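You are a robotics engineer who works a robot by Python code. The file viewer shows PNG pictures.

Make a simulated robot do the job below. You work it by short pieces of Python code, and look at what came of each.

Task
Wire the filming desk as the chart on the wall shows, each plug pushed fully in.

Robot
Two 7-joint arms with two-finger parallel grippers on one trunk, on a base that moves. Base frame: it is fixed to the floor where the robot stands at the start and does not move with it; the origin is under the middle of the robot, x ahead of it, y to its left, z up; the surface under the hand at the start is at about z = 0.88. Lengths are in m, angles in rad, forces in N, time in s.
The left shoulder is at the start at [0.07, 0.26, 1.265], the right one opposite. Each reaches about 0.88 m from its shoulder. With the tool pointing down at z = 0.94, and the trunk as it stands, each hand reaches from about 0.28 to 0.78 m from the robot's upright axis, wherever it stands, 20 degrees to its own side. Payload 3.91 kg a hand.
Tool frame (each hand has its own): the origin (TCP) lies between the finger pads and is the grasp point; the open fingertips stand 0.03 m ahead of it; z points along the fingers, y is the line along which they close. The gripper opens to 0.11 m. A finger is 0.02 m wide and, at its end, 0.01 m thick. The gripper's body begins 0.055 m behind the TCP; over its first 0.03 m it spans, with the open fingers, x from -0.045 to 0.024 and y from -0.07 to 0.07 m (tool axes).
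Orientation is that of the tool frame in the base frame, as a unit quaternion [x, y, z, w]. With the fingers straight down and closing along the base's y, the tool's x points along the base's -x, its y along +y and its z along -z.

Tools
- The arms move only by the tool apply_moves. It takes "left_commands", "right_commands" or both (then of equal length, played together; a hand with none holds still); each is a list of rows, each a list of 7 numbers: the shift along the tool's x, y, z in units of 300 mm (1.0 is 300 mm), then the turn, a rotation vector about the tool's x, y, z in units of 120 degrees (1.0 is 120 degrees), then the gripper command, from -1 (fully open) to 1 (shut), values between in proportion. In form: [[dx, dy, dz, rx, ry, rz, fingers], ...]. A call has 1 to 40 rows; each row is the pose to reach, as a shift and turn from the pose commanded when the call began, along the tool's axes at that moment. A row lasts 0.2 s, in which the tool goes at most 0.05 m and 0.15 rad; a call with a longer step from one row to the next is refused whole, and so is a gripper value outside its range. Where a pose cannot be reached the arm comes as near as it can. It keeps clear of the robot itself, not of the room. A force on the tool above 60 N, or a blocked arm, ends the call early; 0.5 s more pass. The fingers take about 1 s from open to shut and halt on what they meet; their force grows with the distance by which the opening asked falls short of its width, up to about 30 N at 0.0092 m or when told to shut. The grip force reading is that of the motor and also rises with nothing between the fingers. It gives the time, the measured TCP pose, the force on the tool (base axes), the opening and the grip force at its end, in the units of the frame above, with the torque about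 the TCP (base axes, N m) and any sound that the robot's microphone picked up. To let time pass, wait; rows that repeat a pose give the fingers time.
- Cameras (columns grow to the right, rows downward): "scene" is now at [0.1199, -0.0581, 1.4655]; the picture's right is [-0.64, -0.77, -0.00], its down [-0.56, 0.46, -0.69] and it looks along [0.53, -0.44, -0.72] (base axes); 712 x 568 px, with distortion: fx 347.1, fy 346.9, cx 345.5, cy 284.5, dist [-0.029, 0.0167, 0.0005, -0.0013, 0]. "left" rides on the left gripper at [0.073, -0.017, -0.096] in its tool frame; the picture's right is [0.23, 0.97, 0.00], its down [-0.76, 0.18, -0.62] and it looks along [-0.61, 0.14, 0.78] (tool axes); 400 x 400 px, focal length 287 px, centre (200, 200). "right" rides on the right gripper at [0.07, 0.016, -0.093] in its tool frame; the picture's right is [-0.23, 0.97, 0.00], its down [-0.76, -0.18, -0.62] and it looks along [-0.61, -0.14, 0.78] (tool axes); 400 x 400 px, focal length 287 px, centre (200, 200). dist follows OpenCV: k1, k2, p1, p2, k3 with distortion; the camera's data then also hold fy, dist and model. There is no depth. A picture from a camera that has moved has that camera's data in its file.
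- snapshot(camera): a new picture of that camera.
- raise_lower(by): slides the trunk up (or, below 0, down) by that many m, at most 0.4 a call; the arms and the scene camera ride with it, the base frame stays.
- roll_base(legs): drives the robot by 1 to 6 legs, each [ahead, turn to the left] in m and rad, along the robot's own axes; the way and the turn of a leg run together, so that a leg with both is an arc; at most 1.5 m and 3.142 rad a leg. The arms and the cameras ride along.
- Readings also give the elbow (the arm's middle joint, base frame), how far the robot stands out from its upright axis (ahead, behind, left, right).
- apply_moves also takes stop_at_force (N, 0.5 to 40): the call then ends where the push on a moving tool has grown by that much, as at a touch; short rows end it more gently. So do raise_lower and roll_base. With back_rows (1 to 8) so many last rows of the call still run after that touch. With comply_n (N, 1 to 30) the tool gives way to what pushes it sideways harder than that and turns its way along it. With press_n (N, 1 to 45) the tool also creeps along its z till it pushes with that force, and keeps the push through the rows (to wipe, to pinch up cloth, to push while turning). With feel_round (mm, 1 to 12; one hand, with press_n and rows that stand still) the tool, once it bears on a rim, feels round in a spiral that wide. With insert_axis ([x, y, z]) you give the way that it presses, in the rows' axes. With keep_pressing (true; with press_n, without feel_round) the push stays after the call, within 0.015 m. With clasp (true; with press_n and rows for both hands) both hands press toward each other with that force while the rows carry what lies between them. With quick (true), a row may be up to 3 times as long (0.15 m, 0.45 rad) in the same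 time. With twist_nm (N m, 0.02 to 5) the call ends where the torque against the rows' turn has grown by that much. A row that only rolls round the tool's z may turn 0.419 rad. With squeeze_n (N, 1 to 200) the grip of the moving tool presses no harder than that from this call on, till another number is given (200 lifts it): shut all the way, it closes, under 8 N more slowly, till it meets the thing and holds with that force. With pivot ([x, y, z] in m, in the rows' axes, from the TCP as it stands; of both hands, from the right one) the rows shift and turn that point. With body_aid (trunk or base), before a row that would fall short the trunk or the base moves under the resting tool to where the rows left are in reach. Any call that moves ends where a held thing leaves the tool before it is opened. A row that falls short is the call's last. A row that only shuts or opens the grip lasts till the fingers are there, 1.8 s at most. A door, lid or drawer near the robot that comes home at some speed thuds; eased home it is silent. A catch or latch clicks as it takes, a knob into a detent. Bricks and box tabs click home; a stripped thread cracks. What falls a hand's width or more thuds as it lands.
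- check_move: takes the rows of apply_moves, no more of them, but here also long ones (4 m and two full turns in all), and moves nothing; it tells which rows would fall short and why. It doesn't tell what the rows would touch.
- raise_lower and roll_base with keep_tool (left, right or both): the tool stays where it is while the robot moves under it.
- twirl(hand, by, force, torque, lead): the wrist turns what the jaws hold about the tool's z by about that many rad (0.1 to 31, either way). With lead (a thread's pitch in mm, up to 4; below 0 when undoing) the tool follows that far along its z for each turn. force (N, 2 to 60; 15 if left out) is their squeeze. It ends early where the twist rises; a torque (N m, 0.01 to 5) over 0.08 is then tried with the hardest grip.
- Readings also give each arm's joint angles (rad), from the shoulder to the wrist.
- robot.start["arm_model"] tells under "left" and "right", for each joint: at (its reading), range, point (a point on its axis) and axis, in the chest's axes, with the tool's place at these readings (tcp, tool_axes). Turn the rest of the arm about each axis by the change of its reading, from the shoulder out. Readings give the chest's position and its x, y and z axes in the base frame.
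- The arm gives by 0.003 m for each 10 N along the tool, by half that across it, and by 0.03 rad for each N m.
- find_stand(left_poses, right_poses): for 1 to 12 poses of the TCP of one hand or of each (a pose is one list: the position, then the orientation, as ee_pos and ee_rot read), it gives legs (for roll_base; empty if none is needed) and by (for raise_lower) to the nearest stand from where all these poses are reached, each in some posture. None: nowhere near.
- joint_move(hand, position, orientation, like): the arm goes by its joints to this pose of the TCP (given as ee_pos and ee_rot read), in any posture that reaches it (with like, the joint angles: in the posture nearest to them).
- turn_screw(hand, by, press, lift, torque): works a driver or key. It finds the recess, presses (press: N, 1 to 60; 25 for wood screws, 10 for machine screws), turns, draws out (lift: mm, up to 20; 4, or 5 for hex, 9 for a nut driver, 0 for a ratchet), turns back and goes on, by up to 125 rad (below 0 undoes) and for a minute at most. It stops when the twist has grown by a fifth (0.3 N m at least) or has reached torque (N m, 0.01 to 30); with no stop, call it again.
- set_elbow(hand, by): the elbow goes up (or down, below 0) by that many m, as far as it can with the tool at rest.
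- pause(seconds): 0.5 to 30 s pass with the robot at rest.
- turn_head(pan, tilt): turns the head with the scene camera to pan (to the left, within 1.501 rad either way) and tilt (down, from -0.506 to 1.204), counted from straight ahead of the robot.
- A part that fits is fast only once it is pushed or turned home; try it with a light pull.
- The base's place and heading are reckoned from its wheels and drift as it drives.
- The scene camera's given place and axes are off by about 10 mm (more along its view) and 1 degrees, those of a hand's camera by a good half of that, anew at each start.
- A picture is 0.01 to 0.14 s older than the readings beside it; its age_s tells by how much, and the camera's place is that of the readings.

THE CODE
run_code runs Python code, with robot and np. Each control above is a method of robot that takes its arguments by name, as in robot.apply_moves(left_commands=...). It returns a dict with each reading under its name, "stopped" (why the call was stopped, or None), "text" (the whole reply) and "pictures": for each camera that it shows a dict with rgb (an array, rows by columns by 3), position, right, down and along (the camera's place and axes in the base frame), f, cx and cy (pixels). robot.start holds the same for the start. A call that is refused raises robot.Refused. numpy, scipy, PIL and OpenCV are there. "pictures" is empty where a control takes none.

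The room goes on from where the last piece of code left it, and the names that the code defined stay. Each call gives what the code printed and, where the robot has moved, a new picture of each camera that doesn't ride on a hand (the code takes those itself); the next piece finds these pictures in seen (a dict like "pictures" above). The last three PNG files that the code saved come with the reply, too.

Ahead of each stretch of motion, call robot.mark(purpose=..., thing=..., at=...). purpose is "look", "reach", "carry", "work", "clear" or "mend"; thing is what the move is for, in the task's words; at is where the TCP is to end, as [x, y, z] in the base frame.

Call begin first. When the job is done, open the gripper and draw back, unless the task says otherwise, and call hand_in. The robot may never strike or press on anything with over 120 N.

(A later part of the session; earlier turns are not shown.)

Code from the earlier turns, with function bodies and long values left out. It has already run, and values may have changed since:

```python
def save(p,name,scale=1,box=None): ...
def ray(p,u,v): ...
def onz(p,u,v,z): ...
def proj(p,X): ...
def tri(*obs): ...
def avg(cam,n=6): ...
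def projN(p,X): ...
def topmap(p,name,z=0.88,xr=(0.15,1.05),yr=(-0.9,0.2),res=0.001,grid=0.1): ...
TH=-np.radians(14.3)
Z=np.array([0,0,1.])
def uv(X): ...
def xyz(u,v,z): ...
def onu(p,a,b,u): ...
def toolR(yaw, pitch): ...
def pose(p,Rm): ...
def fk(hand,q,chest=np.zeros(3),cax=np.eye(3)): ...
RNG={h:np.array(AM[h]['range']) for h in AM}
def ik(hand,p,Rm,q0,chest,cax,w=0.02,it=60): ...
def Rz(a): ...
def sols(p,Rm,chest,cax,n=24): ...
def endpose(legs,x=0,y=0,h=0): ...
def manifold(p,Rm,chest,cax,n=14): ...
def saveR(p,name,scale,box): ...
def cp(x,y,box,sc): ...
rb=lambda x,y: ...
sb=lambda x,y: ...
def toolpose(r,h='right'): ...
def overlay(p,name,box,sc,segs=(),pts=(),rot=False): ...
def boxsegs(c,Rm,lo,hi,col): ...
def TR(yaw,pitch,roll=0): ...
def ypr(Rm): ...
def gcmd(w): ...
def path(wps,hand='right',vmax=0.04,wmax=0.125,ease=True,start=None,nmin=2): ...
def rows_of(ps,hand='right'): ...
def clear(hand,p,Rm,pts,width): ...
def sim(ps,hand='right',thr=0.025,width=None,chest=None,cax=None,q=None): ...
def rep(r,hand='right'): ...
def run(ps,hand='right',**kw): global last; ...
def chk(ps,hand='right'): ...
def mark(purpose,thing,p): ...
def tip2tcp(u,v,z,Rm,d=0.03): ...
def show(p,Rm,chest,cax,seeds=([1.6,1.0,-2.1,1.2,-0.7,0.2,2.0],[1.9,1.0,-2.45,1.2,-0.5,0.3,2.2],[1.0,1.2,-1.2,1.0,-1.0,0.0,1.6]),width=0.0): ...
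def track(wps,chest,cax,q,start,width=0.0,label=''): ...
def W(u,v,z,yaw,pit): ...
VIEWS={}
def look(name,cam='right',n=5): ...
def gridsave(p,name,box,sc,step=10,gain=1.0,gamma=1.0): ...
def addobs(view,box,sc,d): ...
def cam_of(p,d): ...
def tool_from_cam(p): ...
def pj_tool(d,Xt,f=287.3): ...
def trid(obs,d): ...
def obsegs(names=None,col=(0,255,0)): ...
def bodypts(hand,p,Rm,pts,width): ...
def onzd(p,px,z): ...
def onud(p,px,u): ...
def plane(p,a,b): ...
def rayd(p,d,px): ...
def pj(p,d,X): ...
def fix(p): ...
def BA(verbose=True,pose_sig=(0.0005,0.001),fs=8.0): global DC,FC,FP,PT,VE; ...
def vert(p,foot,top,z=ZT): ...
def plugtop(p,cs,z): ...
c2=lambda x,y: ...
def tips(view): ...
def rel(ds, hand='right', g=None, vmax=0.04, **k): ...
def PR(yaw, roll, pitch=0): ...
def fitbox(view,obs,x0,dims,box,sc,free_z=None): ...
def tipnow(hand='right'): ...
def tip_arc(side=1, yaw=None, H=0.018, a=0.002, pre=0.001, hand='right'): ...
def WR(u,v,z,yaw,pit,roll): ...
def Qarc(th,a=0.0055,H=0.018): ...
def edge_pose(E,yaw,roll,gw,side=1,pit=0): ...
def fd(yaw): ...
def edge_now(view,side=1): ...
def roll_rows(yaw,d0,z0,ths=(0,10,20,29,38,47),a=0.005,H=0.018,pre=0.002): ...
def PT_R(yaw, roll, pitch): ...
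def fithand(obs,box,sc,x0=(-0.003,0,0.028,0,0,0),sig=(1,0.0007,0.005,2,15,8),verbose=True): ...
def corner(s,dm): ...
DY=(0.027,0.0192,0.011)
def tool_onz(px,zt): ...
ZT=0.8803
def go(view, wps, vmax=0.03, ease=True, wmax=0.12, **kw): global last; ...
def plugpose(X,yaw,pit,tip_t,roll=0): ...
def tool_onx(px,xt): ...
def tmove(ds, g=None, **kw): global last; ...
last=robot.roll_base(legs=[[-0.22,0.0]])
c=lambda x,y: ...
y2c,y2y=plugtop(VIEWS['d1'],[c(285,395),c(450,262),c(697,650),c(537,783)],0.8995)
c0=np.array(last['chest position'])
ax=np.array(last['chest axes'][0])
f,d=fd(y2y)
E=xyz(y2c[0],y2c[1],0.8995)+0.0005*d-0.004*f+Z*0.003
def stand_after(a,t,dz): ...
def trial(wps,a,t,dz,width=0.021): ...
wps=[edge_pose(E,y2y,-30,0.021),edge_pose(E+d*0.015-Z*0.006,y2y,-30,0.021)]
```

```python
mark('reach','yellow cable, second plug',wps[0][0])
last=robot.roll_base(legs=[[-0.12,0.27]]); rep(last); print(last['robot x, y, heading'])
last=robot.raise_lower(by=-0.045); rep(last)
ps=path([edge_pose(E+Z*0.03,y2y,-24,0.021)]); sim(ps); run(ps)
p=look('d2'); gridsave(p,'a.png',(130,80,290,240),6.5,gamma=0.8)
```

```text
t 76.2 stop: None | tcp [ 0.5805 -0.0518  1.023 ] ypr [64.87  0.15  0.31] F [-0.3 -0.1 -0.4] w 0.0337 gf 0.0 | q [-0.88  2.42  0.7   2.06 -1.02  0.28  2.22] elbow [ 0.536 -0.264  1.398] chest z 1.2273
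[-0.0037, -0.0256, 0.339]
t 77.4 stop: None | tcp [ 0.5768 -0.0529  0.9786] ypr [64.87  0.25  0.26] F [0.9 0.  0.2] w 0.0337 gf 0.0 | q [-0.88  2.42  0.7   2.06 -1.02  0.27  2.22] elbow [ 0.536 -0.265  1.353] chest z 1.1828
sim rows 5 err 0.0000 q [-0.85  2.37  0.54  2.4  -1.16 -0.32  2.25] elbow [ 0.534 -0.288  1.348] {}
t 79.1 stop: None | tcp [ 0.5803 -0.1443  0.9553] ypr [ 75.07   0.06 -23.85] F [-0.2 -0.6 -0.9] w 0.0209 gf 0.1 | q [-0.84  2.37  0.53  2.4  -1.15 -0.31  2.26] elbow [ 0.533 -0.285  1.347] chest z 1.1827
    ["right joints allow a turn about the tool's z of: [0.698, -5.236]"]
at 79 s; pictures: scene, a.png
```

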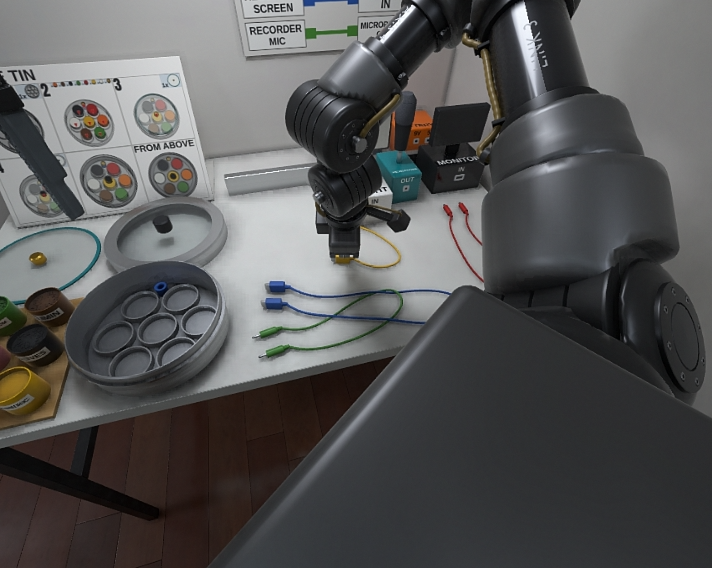

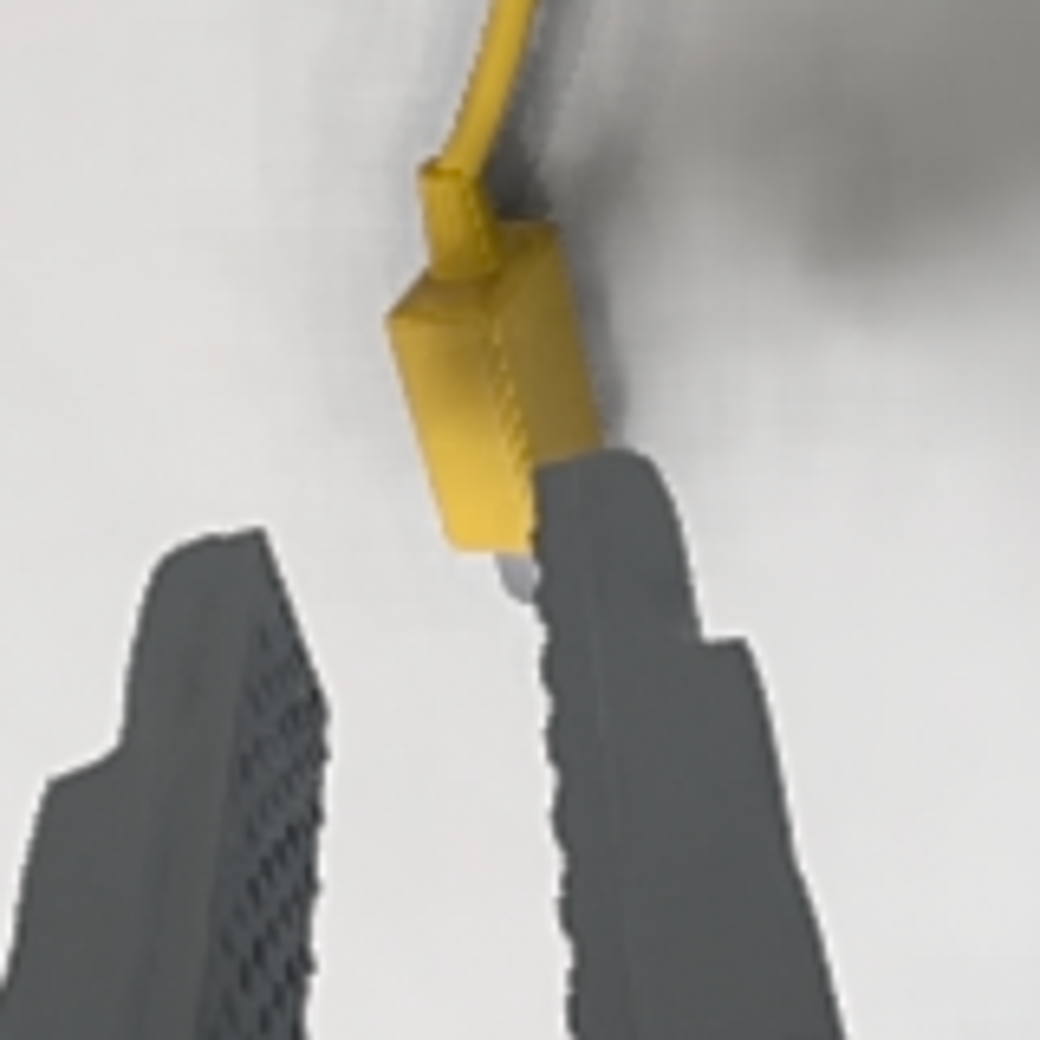

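```python
dims=(0.027,0.011,0.019)
x=fitbox('d2',[((-1,-1,1),(385,320)),((-1,1,1),(490,317)),((1,-1,1),(452,551)),((-1,1,-1),(556,220))],[0.60,-0.146,0.8898,75,0],dims,(130,80),6.5)
y2y=x[3]; f,d=fd(y2y); E=xyz(x[0],x[1],0.8995)+0.0005*d-0.004*f+Z*0.002
wp=[edge_pose(E,y2y,-30,0.021)]; sim(path(wp)); mark('reach','yellow cable, second plug',wp[0][0]); go('d2',wp,vmax=0.015,ease=False)
p=look('d3'); gridsave(p,'a.png',(130,100,290,240),7,gamma=0.8)
```

```text
[ 0.6014 -0.1468  0.8892 74.9434 -1.2771] [-0.1 -0.2  0.  -0.4 -0.1  0.5  0.2  0.1 -0.3]
sim rows 2 err 0.0001 q [-1.    2.49  0.5   2.43 -1.17 -0.53  2.45] elbow [ 0.554 -0.234  1.326] {'fing-table': (0.007, 1)}
t 80.1 stop: None | tcp [ 0.5784 -0.144   0.9237] ypr [ 75.12  -0.19 -29.84] F [ 0.3  0.8 -0.3] w 0.0209 gf 0.1 | q [-1.    2.47  0.51  2.43 -1.18 -0.52  2.44] elbow [ 0.553 -0.238  1.326] chest z 1.1811
    ["right joints allow a turn about the tool's z of: [0.524, -5.411]"]
at 80 s; pictures: scene, a.png
```

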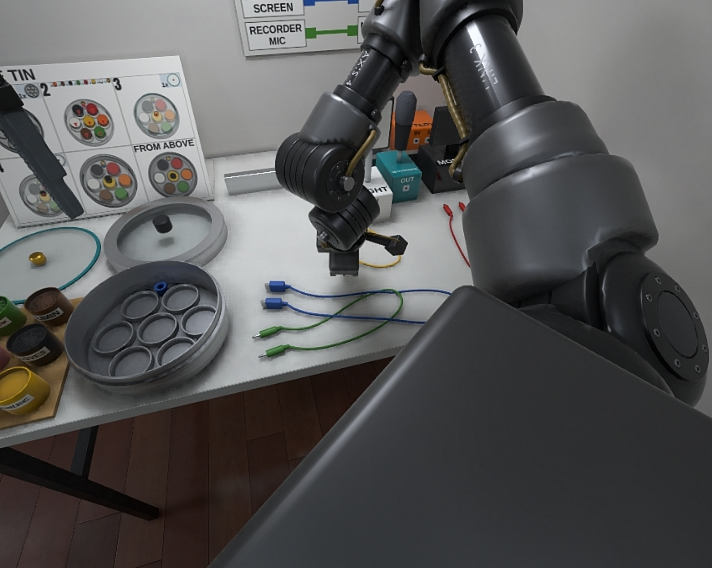

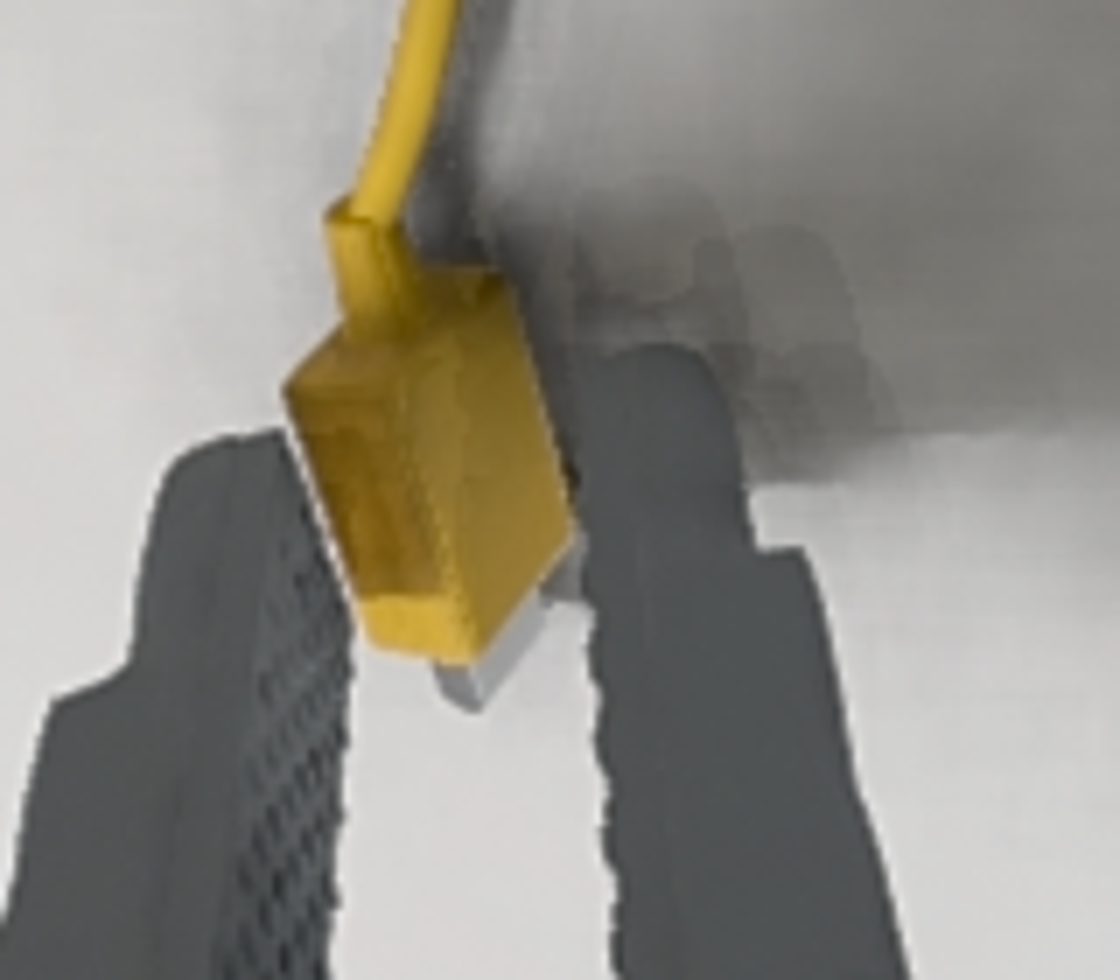

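```python
xa=fitbox('b10',[((-1,-1,1),(249,390)),((-1,1,1),(358,402)),((1,1,1),(440,668)),((1,1,-1),(548,528)),((-1,1,-1),(478,272))],[0.67,-0.15,0.8898,84,0],dims,(130,100),7)
f,d=fd(xa[3]); e=edge_now('b10')-xyz(*xa[:3]); ea=(e@d,e@f,e[2]); print(ea)
x=fitbox('d3',[((-1,-1,1),(281,388)),((-1,1,1),(392,400)),((1,1,1),(472,668)),((1,1,-1),(577,528)),((-1,1,-1),(507,268))],[0.60,-0.146,0.8898,75,0],dims,(130,100),7)
f,d=fd(x[3]); e=edge_now('d3')-xyz(*x[:3]); eb=(e@d,e@f,e[2]); print(eb)
d0=0.0015+ea[0]-eb[0]; z0=-0.0024+ea[2]-eb[2]; print(d0,z0)
ps=roll_rows(x[3],d0,z0); sim(ps)
mark('work','yellow cable, second plug (tip it flat to match the socket)',ps[-1][0]); r=run(ps,stop_at_force=18)
p=look('d4'); gridsave(p,'a.png',(130,100,290,240),7,gamma=0.8)
```

```text
[ 0.6718 -0.1487  0.8887 82.4944 -0.2204] [-0.5 -0.4  0.2 -0.3  0.4  0.  -0.3  1.   0.1 -0.1 -0.5]
(np.float64(-0.0016199913564670378), np.float64(-0.003296003938221717), np.float64(0.01265236482723242))
[ 0.6024 -0.1476  0.8887 74.1864 -0.6224] [-0.6 -0.3  0.2 -0.5  0.4  0.  -0.4  1.   0.3  0.1 -0.5]
(np.float64(0.0012233445525921495), np.float64(-0.00316308090312343), np.float64(0.013223581282754804))
-0.0013433359090591873 -0.0029712164555223824
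sim rows 7 err 0.0001 q [-1.01  2.44  0.51  2.38 -1.17 -0.52  2.35] elbow [ 0.554 -0.251  1.317] {'fing-table': (0.001, 6)}
t 82.0 stop: None | tcp [ 0.5914 -0.1482  0.9165] ypr [ 75.     0.09 -30.15] F [0.4 0.4 0. ] w 0.0212 gf 0.5 | q [-1.    2.44  0.5   2.38 -1.17 -0.53  2.36] elbow [ 0.556 -0.252  1.319] chest z 1.1809
    ["right joints allow a turn about the tool's z of: [0.524, -5.236]"]
at 82 s; pictures: scene, a.png
```

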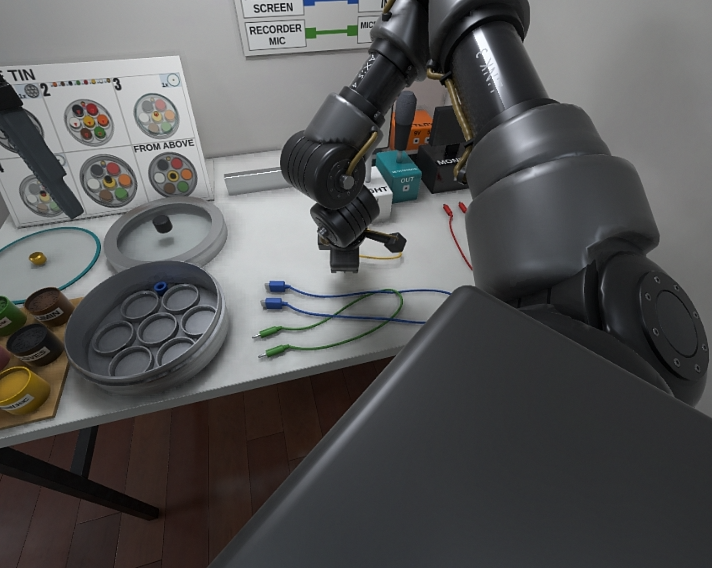

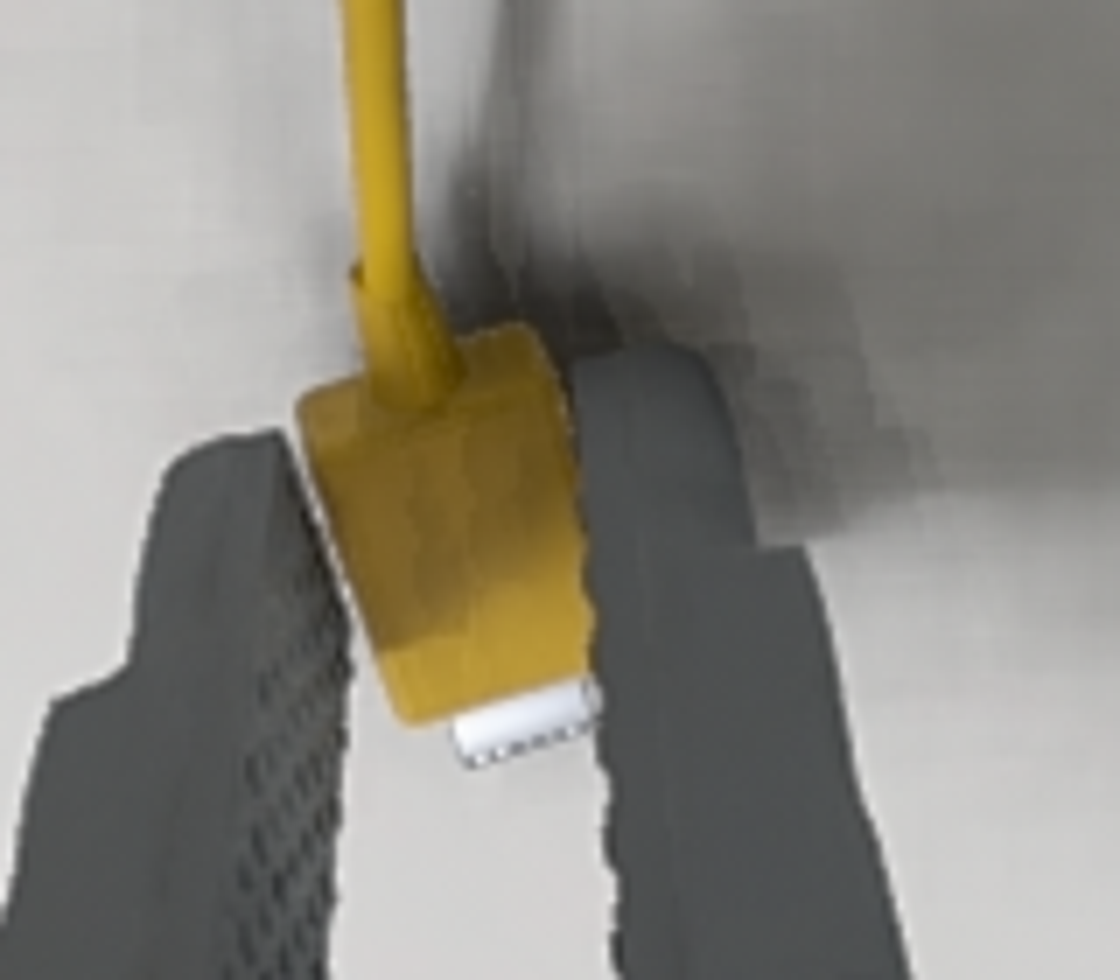

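```python
def seat(pit,thing,width=0.02,dz=-0.016):
    p,Rm=toolpose(last); mark('work',thing+' (seat it flat in the fingers)',p)
    run([(p,Rm,1.0)],squeeze_n=3.5)
    p,Rm=toolpose(last); tp=p+0.03*Rm[:,2]; yw=ypr(Rm)[0]; f,d=fd(yw)
    a=uv(tp+0.002*d); b=uv(tp+0.005*d)
    ps=path([WR(a[0],a[1],0.8935,yw,pit/3,-20),WR(b[0],b[1],0.8915,yw,pit,0)],wmax=0.12); sim(ps,width=width); run(ps)
    run(rel([(0,0,dz)],vmax=0.003,ease=False),stop_at_force=15)
seat(-6,'yellow cable, second plug')
p=look('d5'); gridsave(p,'a.png',(155,120,235,215),11,gamma=0.7); print(tips('d5'))
```

```text
t 82.7 stop: None | tcp [ 0.5911 -0.1482  0.9164] ypr [ 74.97  -0.01 -30.06] F [-0.3 -0.4  0.6] w 0.0209 gf 2.0 | q [-1.    2.43  0.5   2.38 -1.16 -0.53  2.35] elbow [ 0.553 -0.252  1.316] chest z 1.181
    ['left_mean force: [0.06, 0.16, 0.29]', 'right_mean force: [-0.42, 0.04, 0.25]', "right joints allow a turn about the tool's z of: [0.524, -5.236]"]
sim rows 6 err 0.0001 q [-0.94  2.28  0.55  1.97 -1.06  0.2   1.78] elbow [ 0.543 -0.311  1.312] {'fing-table': (0.004, 0)}
t 84.6 stop: None | tcp [ 0.6119 -0.1497  0.9196] ypr [75.18 -5.9   0.14] F [-0.3  0.7  0.5] w 0.0209 gf 2.6 | q [-0.94  2.27  0.56  1.97 -1.07  0.2   1.78] elbow [ 0.541 -0.314  1.308] chest z 1.1795
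    ["right joints allow a turn about the tool's z of: [1.222, -4.887]"]
t 86.7 stop: stopped in row 6 (right hand): the force on the tool changed by as much as was asked; the commanded pose now lies on the row's line, as far along as the tool got | tcp [ 0.6112 -0.1502  0.9105] ypr [75.29 -5.56 -0.18] F [0.2 0.3 3.5] w 0.0202 gf 3.0 | q [-0.96  2.27  0.55  1.96 -1.04  0.18  1.77] elbow [ 0.548 -0.313  1.307] chest z 1.1794
    ["right joints allow a turn about the tool's z of: [1.222, -4.887]", "stopped in row 6 (right hand): the force on the tool changed by as much as was asked; the commanded pose now lies on the row's line, as far along as the tool got"]
[ 0.6109 -0.1521  0.8817]
at 87 s; pictures: scene, a.png
```

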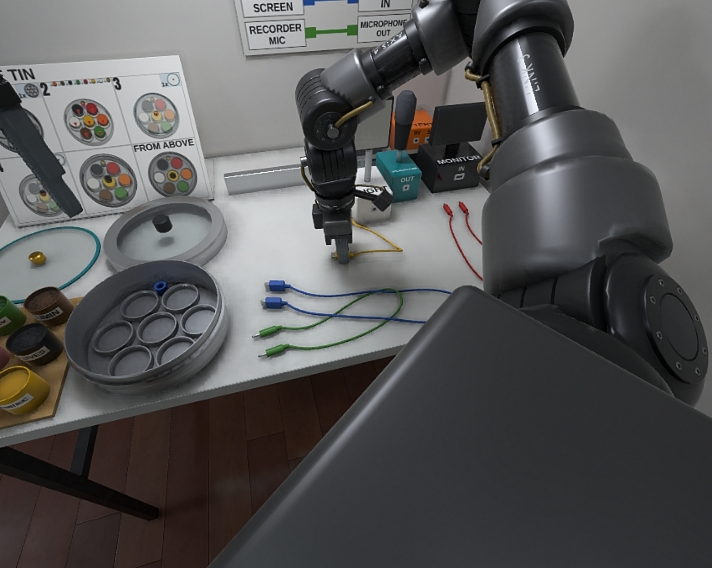

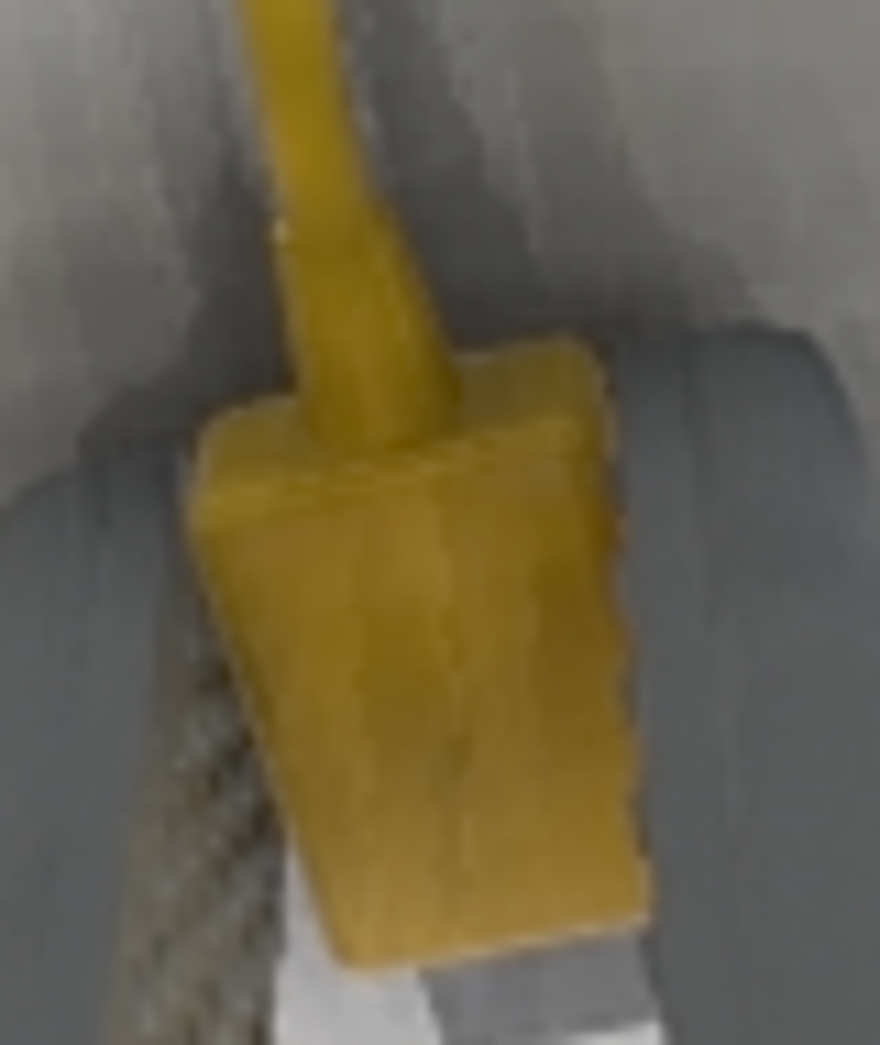

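```python
p,Rm=toolpose(last)
mark('work','yellow cable, second plug (grip)',p); r=run([(p,Rm,1.0)]*3,squeeze_n=200)
mark('carry','yellow cable, second plug to BATTERY 5V',tip2tcp(0.93,-0.12,0.97,TR(20,-6)))
last=robot.raise_lower(by=0.058); rep(last)
p=look('d6'); gridsave(p,'a.png',(155,125,235,225),11,gamma=0.7)
def sweep(legs,hp=None,width=0.02):
    c=np.array(last['chest position']); A=np.array(last['chest axes']).T; h=np.arctan2(A[1,0],A[0,0])
    p,Rm=toolpose(last) if hp is None else hp
    q,e,pts=ik('right',p,Rm,last['right_joint angles'],c,A); x,y,hh=c[0],c[1],h; worst={}
    for a,t in legs:
        for s in np.linspace(0.1,1,10):
            x2,y2,h2=endpose([(a*s,t*s)],x,y,hh); c2=np.array([x2,y2,c[2]]); T=Rz(h2-h); tr=lambda X:c2+T@(X-c)
            for k,v in clear('right',tr(p),T@Rm,[tr(X) for X in pts],width).items(): worst[k]=min(worst.get(k,9),v)
        x,y,hh=x2,y2,h2
    print('axis',np.round(uv(c2),3),'head',round(np.degrees(h2-TH),1),'tips',np.round(uv(tr(p+0.03*Rm[:,2])),3),ypr(T@Rm),{'-'.join(k):round(float(v),3) for k,v in worst.items() if v<0.045})
    return c2,Rz(h2),q,(tr(p),T@Rm)
c2,A2,q,st=sweep([(0.41,-0.255)],W(0.62,-0.13,0.965,35,-6))
ps=path([W(0.95,-0.22,0.975,0,-6),W(0.952,-0.44,0.965,-4,-6),W(0.945,-0.49,0.913,-5,-6),W(0.965,-0.494,0.913,-5,-6)],start=st); sim(ps,chest=c2,cax=A2,q=q,width=0.02)
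```

```text
t 87.4 stop: None | tcp [ 0.6108 -0.1499  0.9106] ypr [75.19 -5.92 -0.11] F [0.4 1.6 4.7] w 0.0189 gf 28.3 | q [-0.96  2.28  0.55  1.96 -1.05  0.18  1.78] elbow [ 0.547 -0.311  1.305] chest z 1.1795
    ['left_mean force: [-0.13, -0.11, 0.19]', 'right_mean force: [0.93, 0.71, 3.82]', "right joints allow a turn about the tool's z of: [1.222, -4.887]"]
t 88.7 stop: None | tcp [ 0.6113 -0.1506  0.9661] ypr [75.19 -6.07 -0.15] F [-0.1 -1.2  0.9] w 0.0189 gf 28.0 | q [-0.97  2.28  0.55  1.96 -1.05  0.18  1.78] elbow [ 0.546 -0.31   1.361] chest z 1.2385
axis [0.368 0.156 1.238] head 19.0 tips [ 0.94  -0.101  0.965] [20.39 -6.    0.  ] {'body-lightpanel': 0.038, 'fing-rail': 0.036}
sim rows 12 err 0.0003 q [-1.13  2.08 -0.13  0.84 -0.57  0.95  2.06] elbow [ 0.794 -0.324  1.287] {'cam-mic': (0.02, 6), 'cam-screen': (0.016, 10), 'fing-rec': (0.021, 6), 'fing-bat': (-0.01, 11)}
at 89 s; pictures: scene, a.png
```

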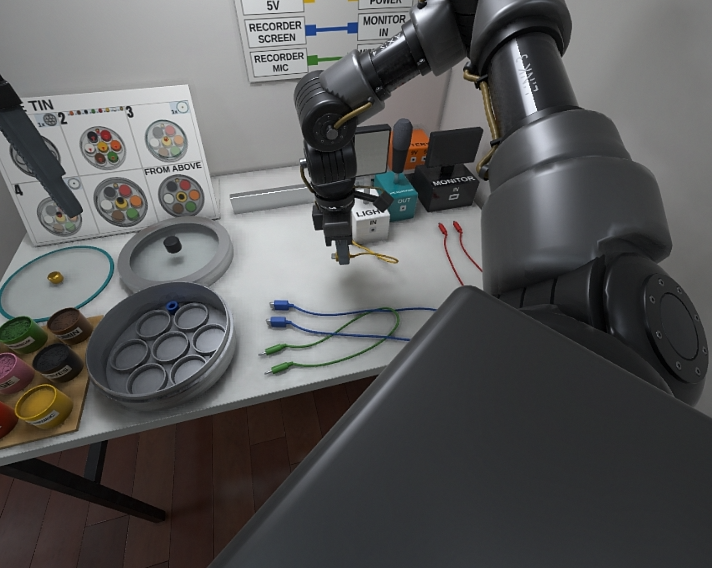

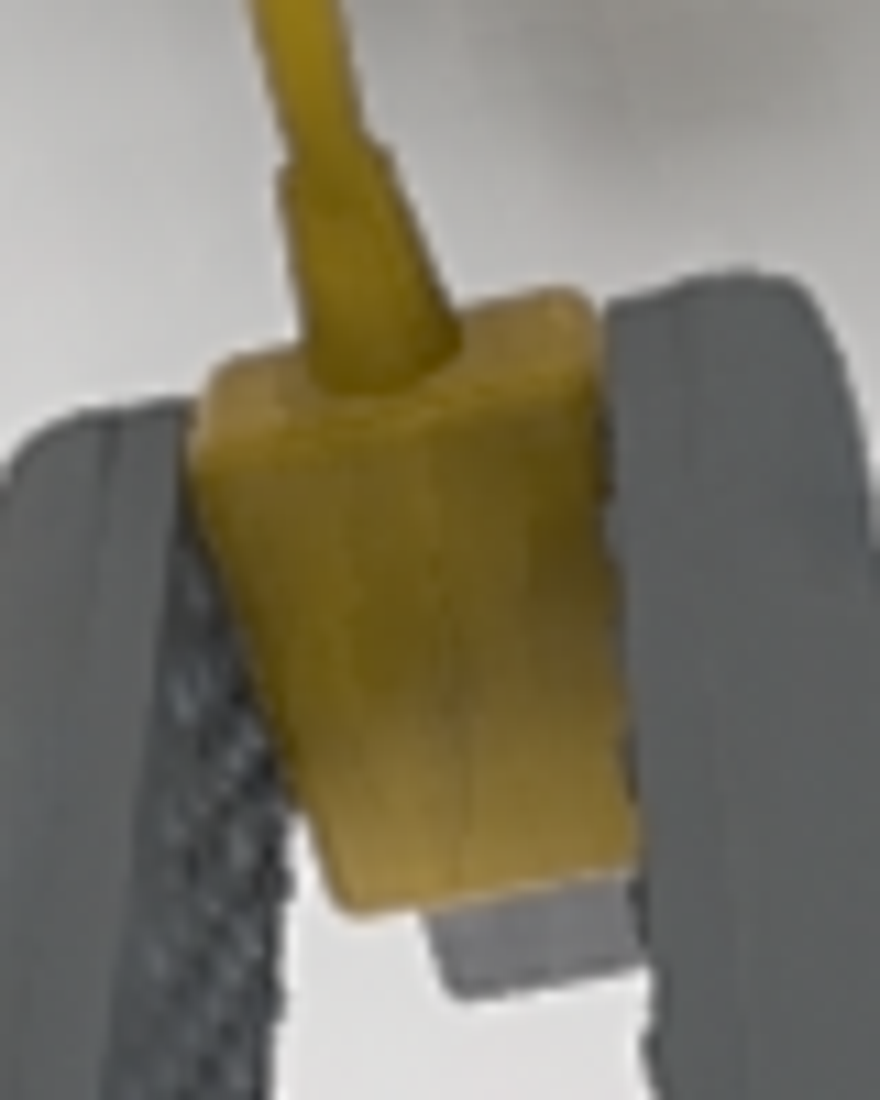

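```python
xh=fithand([(corner((-1,-1,1),DY),(185,465)),(corner((-1,1,1),DY),(611,390)),(corner((1,-1,1),DY),(338,922)),(corner((-1,-1,-1),DY),(210,365)),(corner((-1,1,-1),DY),(588,280))],(155,125),11,x0=(-0.002,0,0.0235,0,0,6),sig=(1,0.0005,0.0007,1,3,1.5))
TIP=xh[:3]+PT_R(0,0,6)@np.array([0.0225,0,0]); print(TIP)
for legs,hp in (([(0.41,-0.31)],W(0.62,-0.11,0.965,35,-6)),([(0.2,-0.33),(0.21,0.12)],W(0.62,-0.07,0.965,35,-6)),([(0.2,-0.36),(0.21,0.2)],W(0.62,-0.06,0.965,35,-6))):
    c2,A2,q,st=sweep(legs,hp)
    ps=path([W(0.95,-0.22,0.975,0,-6),W(0.952,-0.44,0.965,-4,-6),W(0.945,-0.49,0.913,-5,-6),W(0.965,-0.494,0.913,-5,-6)],start=st); sim(ps,chest=c2,cax=A2,q=q,width=0.02)
```

```text
x [-0.0024  0.0002  0.024  -0.8776 -0.1828  4.1356] sd [0.0004 0.0002 0.0006 0.5084 1.0494 0.8897] res [ 0.4  0.3 -0.9 -0.5 -0.1  0.8 -0.2 -0.4  0.6 -0. ]
[-0.0248  0.0002  0.0217]
axis [0.373 0.145 1.238] head 15.9 tips [ 0.936 -0.123  0.965] [17.24 -6.    0.  ] {'body-lightpanel': 0.044, 'fing-rail': 0.036}
sim rows 12 err 0.0002 q [-1.13  2.16 -0.14  0.92 -0.48  0.93  2.17] elbow [ 0.791 -0.335  1.299] {'cam-mic': (0.02, 6), 'cam-screen': (0.016, 10), 'fing-rec': (0.02, 6), 'fing-bat': (-0.01, 11)}
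axis [0.383 0.121 1.238] head 21.6 tips [ 0.978 -0.051  0.965] [22.97 -6.    0.  ] {'wrist-backwall': 0.043, 'wrist-lightpanel': 0.01, 'flange-lightpanel': -0.022, 'body-lightpanel': -0.017, 'cam-lightpanel': 0.018, 'fing-lightpanel': -0.012, 'fing-lightbase': 0.009, 'fing-rail': 0.036}
sim rows 14 err 0.0003 q [-0.98  1.89  0.24  0.94 -1.13  0.59  1.7 ] elbow [ 0.787 -0.382  1.283] {'cam-mic': (0.02, 8), 'cam-screen': (0.016, 12), 'fing-rec': (0.02, 8), 'fing-bat': (-0.01, 13)}
axis [0.383 0.12  1.238] head 24.5 tips [ 0.988 -0.012  0.965] [25.83 -6.    0.  ] {'fore-backwall': 0.044, 'wrist-backwall': 0.033, 'wrist-lightpanel': 0.007, 'flange-backwall': 0.043, 'flange-lightpanel': -0.033, 'body-lightpanel': -0.017, 'cam-lightpanel': 0.016, 'fing-lightpanel': -0.014, 'fing-lightbase': 0.009, 'fing-rail': 0.036}
sim rows 15 err 0.0003 q [-0.78  1.83  0.04  0.97 -1.12  0.58  1.7 ] elbow [ 0.789 -0.382  1.287] {'cam-mic': (0.02, 9), 'cam-screen': (0.016, 13), 'fing-rec': (0.021, 9), 'fing-bat': (-0.01, 14)}
at 89 s; pictures: none, as the robot has not moved
```

```python
for legs,hp in (([(0.33,-0.31),(0.08,0.08)],W(0.63,-0.09,0.965,35,-6)),([(0.33,-0.32),(0.08,0.11)],W(0.64,-0.08,0.965,35,-6))):
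    sim(path([hp]),width=0.02)
    c2,A2,q,st=sweep(legs,hp)
    ps=path([W(0.95,-0.22,0.975,0,-6),W(0.952,-0.44,0.965,-4,-6),W(0.945,-0.49,0.913,-5,-6),W(0.965,-0.494,0.913,-5,-6)],start=st); sim(ps,chest=c2,cax=A2,q=q,width=0.02)
```

```text
sim rows 7 err 0.0001 q [-1.03  2.38  0.69  1.79 -1.09  0.36  2.46] elbow [ 0.556 -0.265  1.367] {}
axis [0.376 0.137 1.238] head 20.5 tips [ 0.973 -0.069  0.965] [21.82 -6.    0.  ] {'body-lightpanel': 0.037, 'cam-lightpanel': 0.041, 'fing-rail': 0.036}
sim rows 13 err 0.0002 q [-1.13  1.96  0.26  0.82 -1.07  0.72  1.69] elbow [ 0.794 -0.355  1.276] {'cam-mic': (0.02, 7), 'cam-screen': (0.016, 11), 'fing-rec': (0.021, 7), 'fing-bat': (-0.01, 12)}
sim rows 7 err 0.0002 q [-1.05  2.41  0.7   1.73 -1.09  0.38  2.44] elbow [ 0.558 -0.253  1.365] {}
axis [0.377 0.136 1.238] head 21.6 tips [ 0.99  -0.05   0.965] [22.97 -6.    0.  ] {'fore-backwall': 0.042, 'wrist-backwall': 0.031, 'flange-backwall': 0.041, 'body-lightpanel': 0.044, 'cam-lightpanel': 0.044, 'fing-rail': 0.036}
sim rows 14 err 0.0002 q [-1.1   1.92  0.27  0.82 -1.11  0.69  1.66] elbow [ 0.794 -0.358  1.274] {'cam-mic': (0.02, 8), 'cam-screen': (0.016, 12), 'fing-rec': (0.021, 8), 'fing-bat': (-0.01, 13)}
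at 89 s; pictures: none, as the robot has not moved
```

```python
run(path([W(0.63,-0.09,0.965,35,-6)]))
last=robot.roll_base(legs=[[0.33,-0.31],[0.075,0.08]]); rep(last); print(last['robot x, y, heading'])
p=look('e1'); gridsave(p,'a.png',(0,0,400,400),2.5)
```

```text
t 90.7 stop: None | tcp [ 0.6336 -0.0886  0.9967] ypr [35.07 -5.94  0.04] F [ 0.7  0.2 -0.2] w 0.0189 gf 28.3 | q [-1.02  2.39  0.68  1.79 -1.08  0.37  2.46] elbow [ 0.554 -0.263  1.369] chest z 1.238
    ["right joints allow a turn about the tool's z of: [0.524, -5.585]"]
t 94.2 stop: None | tcp [ 0.9775 -0.059   0.9937] ypr [22.45 -6.43  0.11] F [-0.3 -0.5 -0.2] w 0.0189 gf 28.1 | q [-1.02  2.39  0.68  1.78 -1.08  0.37  2.46] elbow [ 0.859 -0.211  1.367] chest z 1.2374
[0.3935, 0.0438, 0.117]
at 95 s; pictures: scene, a.png
```

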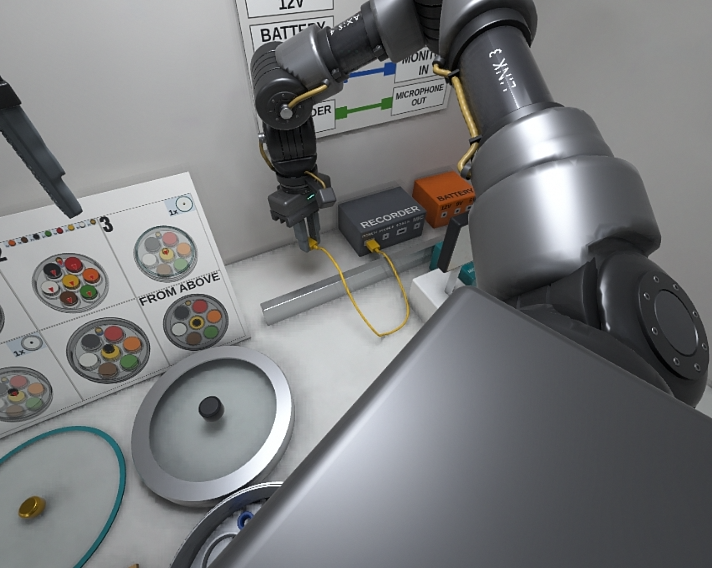

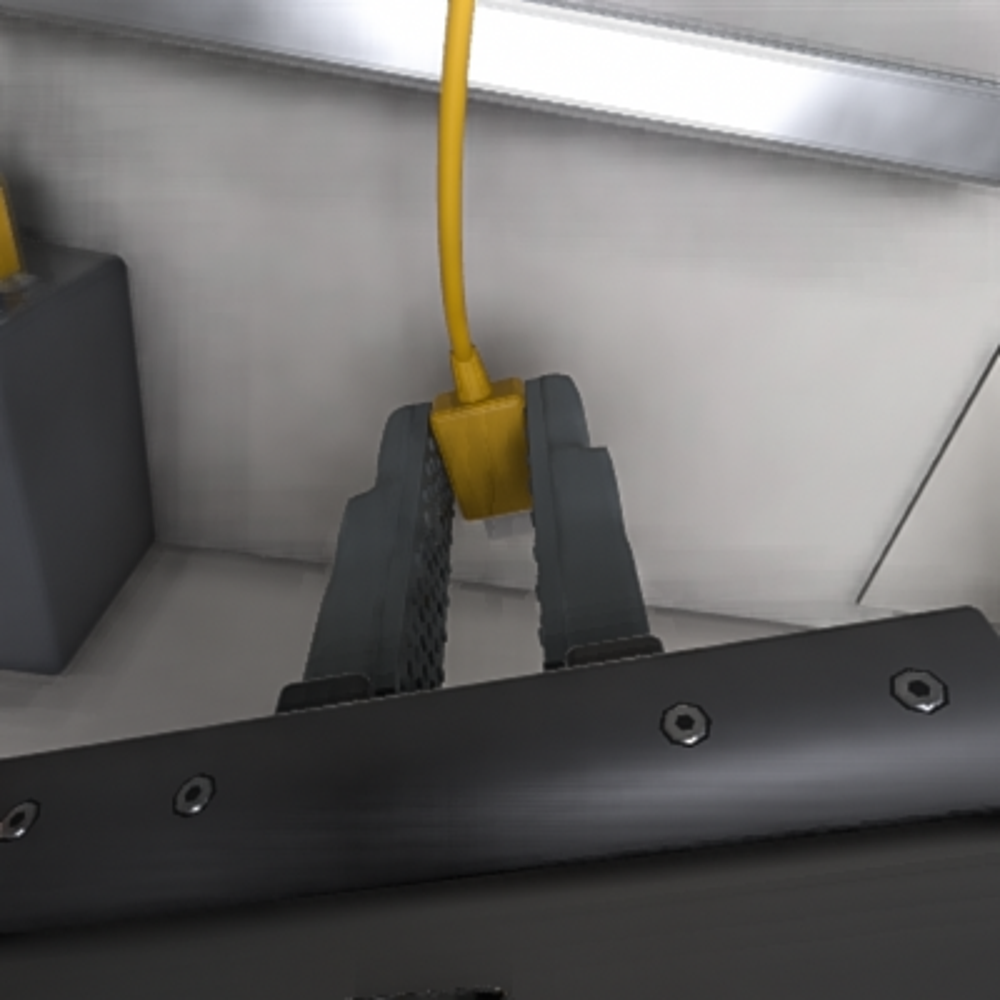

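```python
v=VIEWS['e1']; c=lambda x,y:(x/2.5,y/2.5)
print('rec corner (was 0.977,-0.183)',uv(onzd(v,c(126,258),ZT)),'rail (was 0.911)',uv(onzd(v,c(300,70),0.928)),uv(onzd(v,c(900,172),0.928)))
ps=path([W(0.955,-0.2,0.975,4,-6),W(0.952,-0.36,0.975,-2,-7),W(0.948,-0.445,0.955,-4,-7)],vmax=0.035); sim(ps,width=0.02); chk(ps)
```

```text
rec corner (was 0.977,-0.183) [ 0.9735 -0.1781  0.8803] rail (was 0.911) [ 0.9104 -0.1124  0.928 ] [0.9096 0.0241 0.928 ]
sim rows 13 err 0.0002 q [-0.72  1.88  0.22  1.1  -1.33  0.46  1.7 ] elbow [ 0.759 -0.375  1.307] {'cam-mic': (0.024, 9), 'fing-rec': (0.02, 3), 'fing-bat': (0.011, 12)}
every row is in reach
at 95 s; pictures: scene
```

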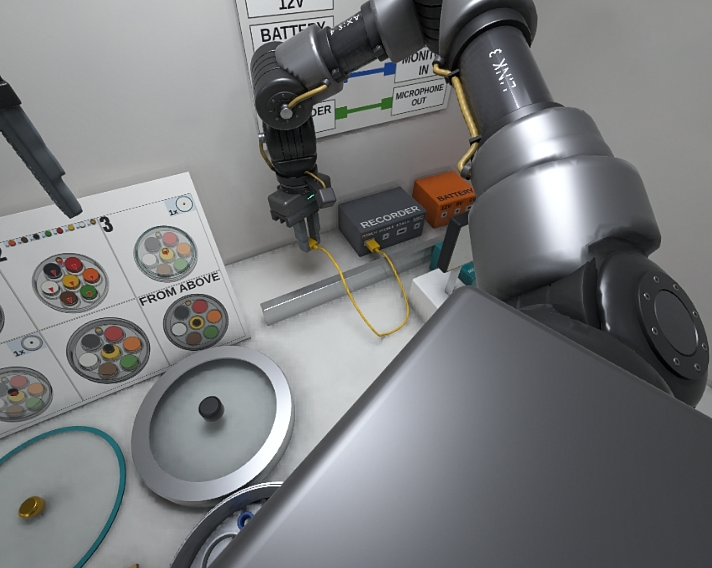

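```python
ps=path([W(0.955,-0.2,0.975,4,-6),W(0.952,-0.36,0.975,-2,-7),W(0.943,-0.478,0.962,-4,-7)],vmax=0.035); sim(ps,width=0.02)
mark('carry','yellow cable, second plug to BATTERY 5V',ps[-1][0]); run(ps)
p=look('e2'); gridsave(p,'a.png',(0,0,400,300),3.3,gamma=0.7)
```

```text
sim rows 14 err 0.0002 q [-0.76  1.9   0.18  0.95 -1.32  0.55  1.58] elbow [ 0.765 -0.371  1.307] {'cam-mic': (0.024, 9), 'fing-rec': (0.02, 3), 'fing-bat': (0.018, 13)}
t 98.8 stop: None | tcp [ 0.9448 -0.4791  0.9955] ypr [-4.02 -6.73 -0.04] F [0.4 0.2 0.4] w 0.0189 gf 28.3 | q [-0.69  1.97 -0.08  1.04 -1.13  0.67  1.72] elbow [ 0.763 -0.36   1.329] chest z 1.2378
    ["right joints allow a turn about the tool's z of: [1.396, -6.109]"]
at 99 s; pictures: scene, a.png
```

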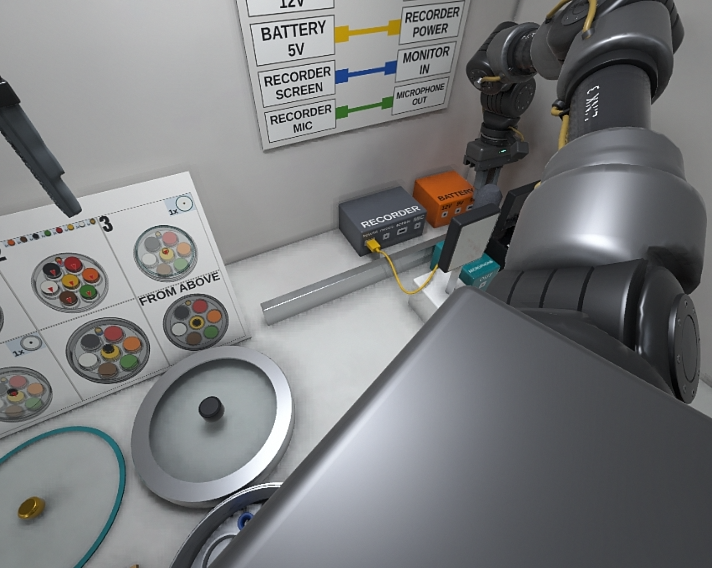

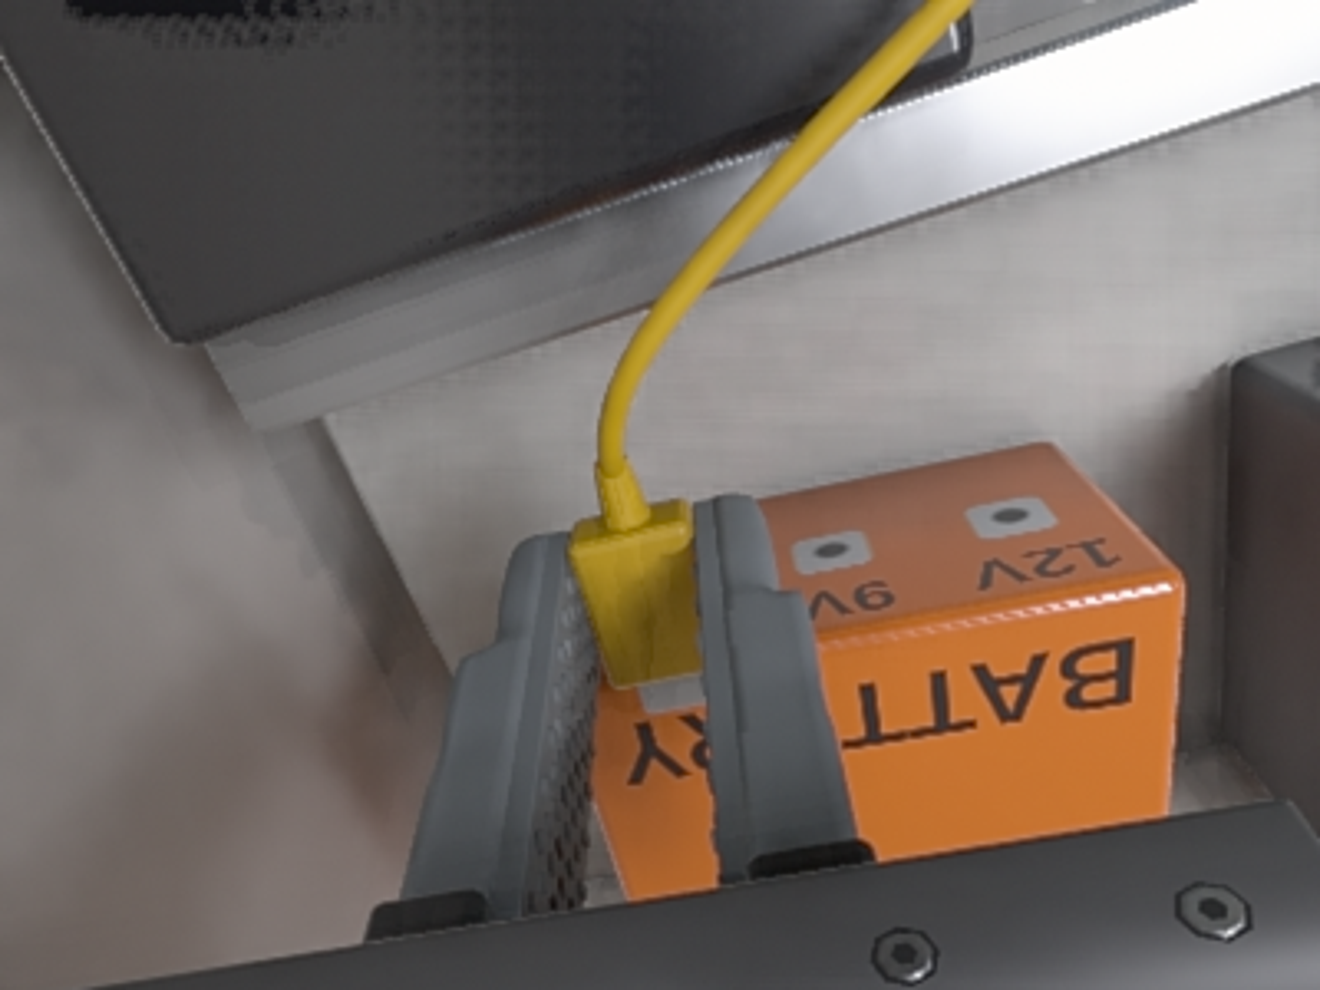

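```python
v=VIEWS['e2']; c=lambda x,y:(x/3.3,y/3.3); ZS=0.9187
a=uv(onzd(v,c(1010,515),ZS)); b=uv(onzd(v,c(831,550),ZS)); print(a,b,np.linalg.norm(a-b),'yaw',np.degrees(np.arctan2(-(a-b)[0],(a-b)[1])))
e1=uv(onzd(v,c(1040,441),ZT)); e2=uv(onzd(v,c(760,497),ZT)); print(e1,e2,np.degrees(np.arctan2(-(e1-e2)[0],(e1-e2)[1])))
print('old spacing',np.linalg.norm(PT['12v0']-PT['9v0']),np.linalg.norm(PT['5v0']-PT['9v0']))
print('rail',uv(onzd(v,c(640,312),0.928)),'mon back',uv(onzd(v,c(500,240),0.953)),tips('e2'))
```

```text
[ 0.9744 -0.4092  0.9187] [ 0.9714 -0.4474  0.9187] 0.03824653338639438 yaw -4.466665686842156
[ 0.9771 -0.3911  0.8803] [ 0.9713 -0.4604  0.8803] -4.769421009619638
old spacing 0.038176322527368564 0.038016192647628864
rail [ 0.9097 -0.4709  0.928 ] mon back [ 0.8886 -0.4853  0.953 ] [ 0.9412 -0.4789  0.965 ]
at 99 s; pictures: none, as the robot has not moved
```

```python
SK=xyz(0.9684,-0.4854,ZS); f,d=fd(-4.6)
wp=[plugpose(SK-0.004*f+Z*0.03,-4.6,-6,TIP),plugpose(SK-0.003*f,-4.6,-5.3,TIP)]
ps=path(wp); sim(ps,width=0.02); chk(ps); mark('carry','yellow cable, second plug to BATTERY 5V',wp[-1][0]); go('e2',wp,vmax=0.015,ease=False)
p=look('e3'); gridsave(p,'a.png',(110,110,310,270),6,gamma=0.7); print(tips('e3'))
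```

```text
sim rows 2 err 0.0001 q [-0.82  1.9   0.01  1.05 -1.    0.61  1.79] elbow [ 0.761 -0.374  1.3  ] {'cam-screen': (0.004, 1), 'fing-rail': (0.019, 1), 'fing-bat': (0.013, 1)}
every row is in reach
t 100.3 stop: None | tcp [ 0.9398 -0.4837  0.9416] ypr [-4.94 -5.11 -0.05] F [ 1.7  0.2 -0.3] w 0.0189 gf 28.3 | q [-0.8   1.9   0.    1.05 -1.01  0.6   1.79] elbow [ 0.757 -0.373  1.298] chest z 1.2378
    ["right joints allow a turn about the tool's z of: [1.396, -5.934]"]
[ 0.9379 -0.4836  0.9138]
at 100 s; pictures: scene, a.png
```

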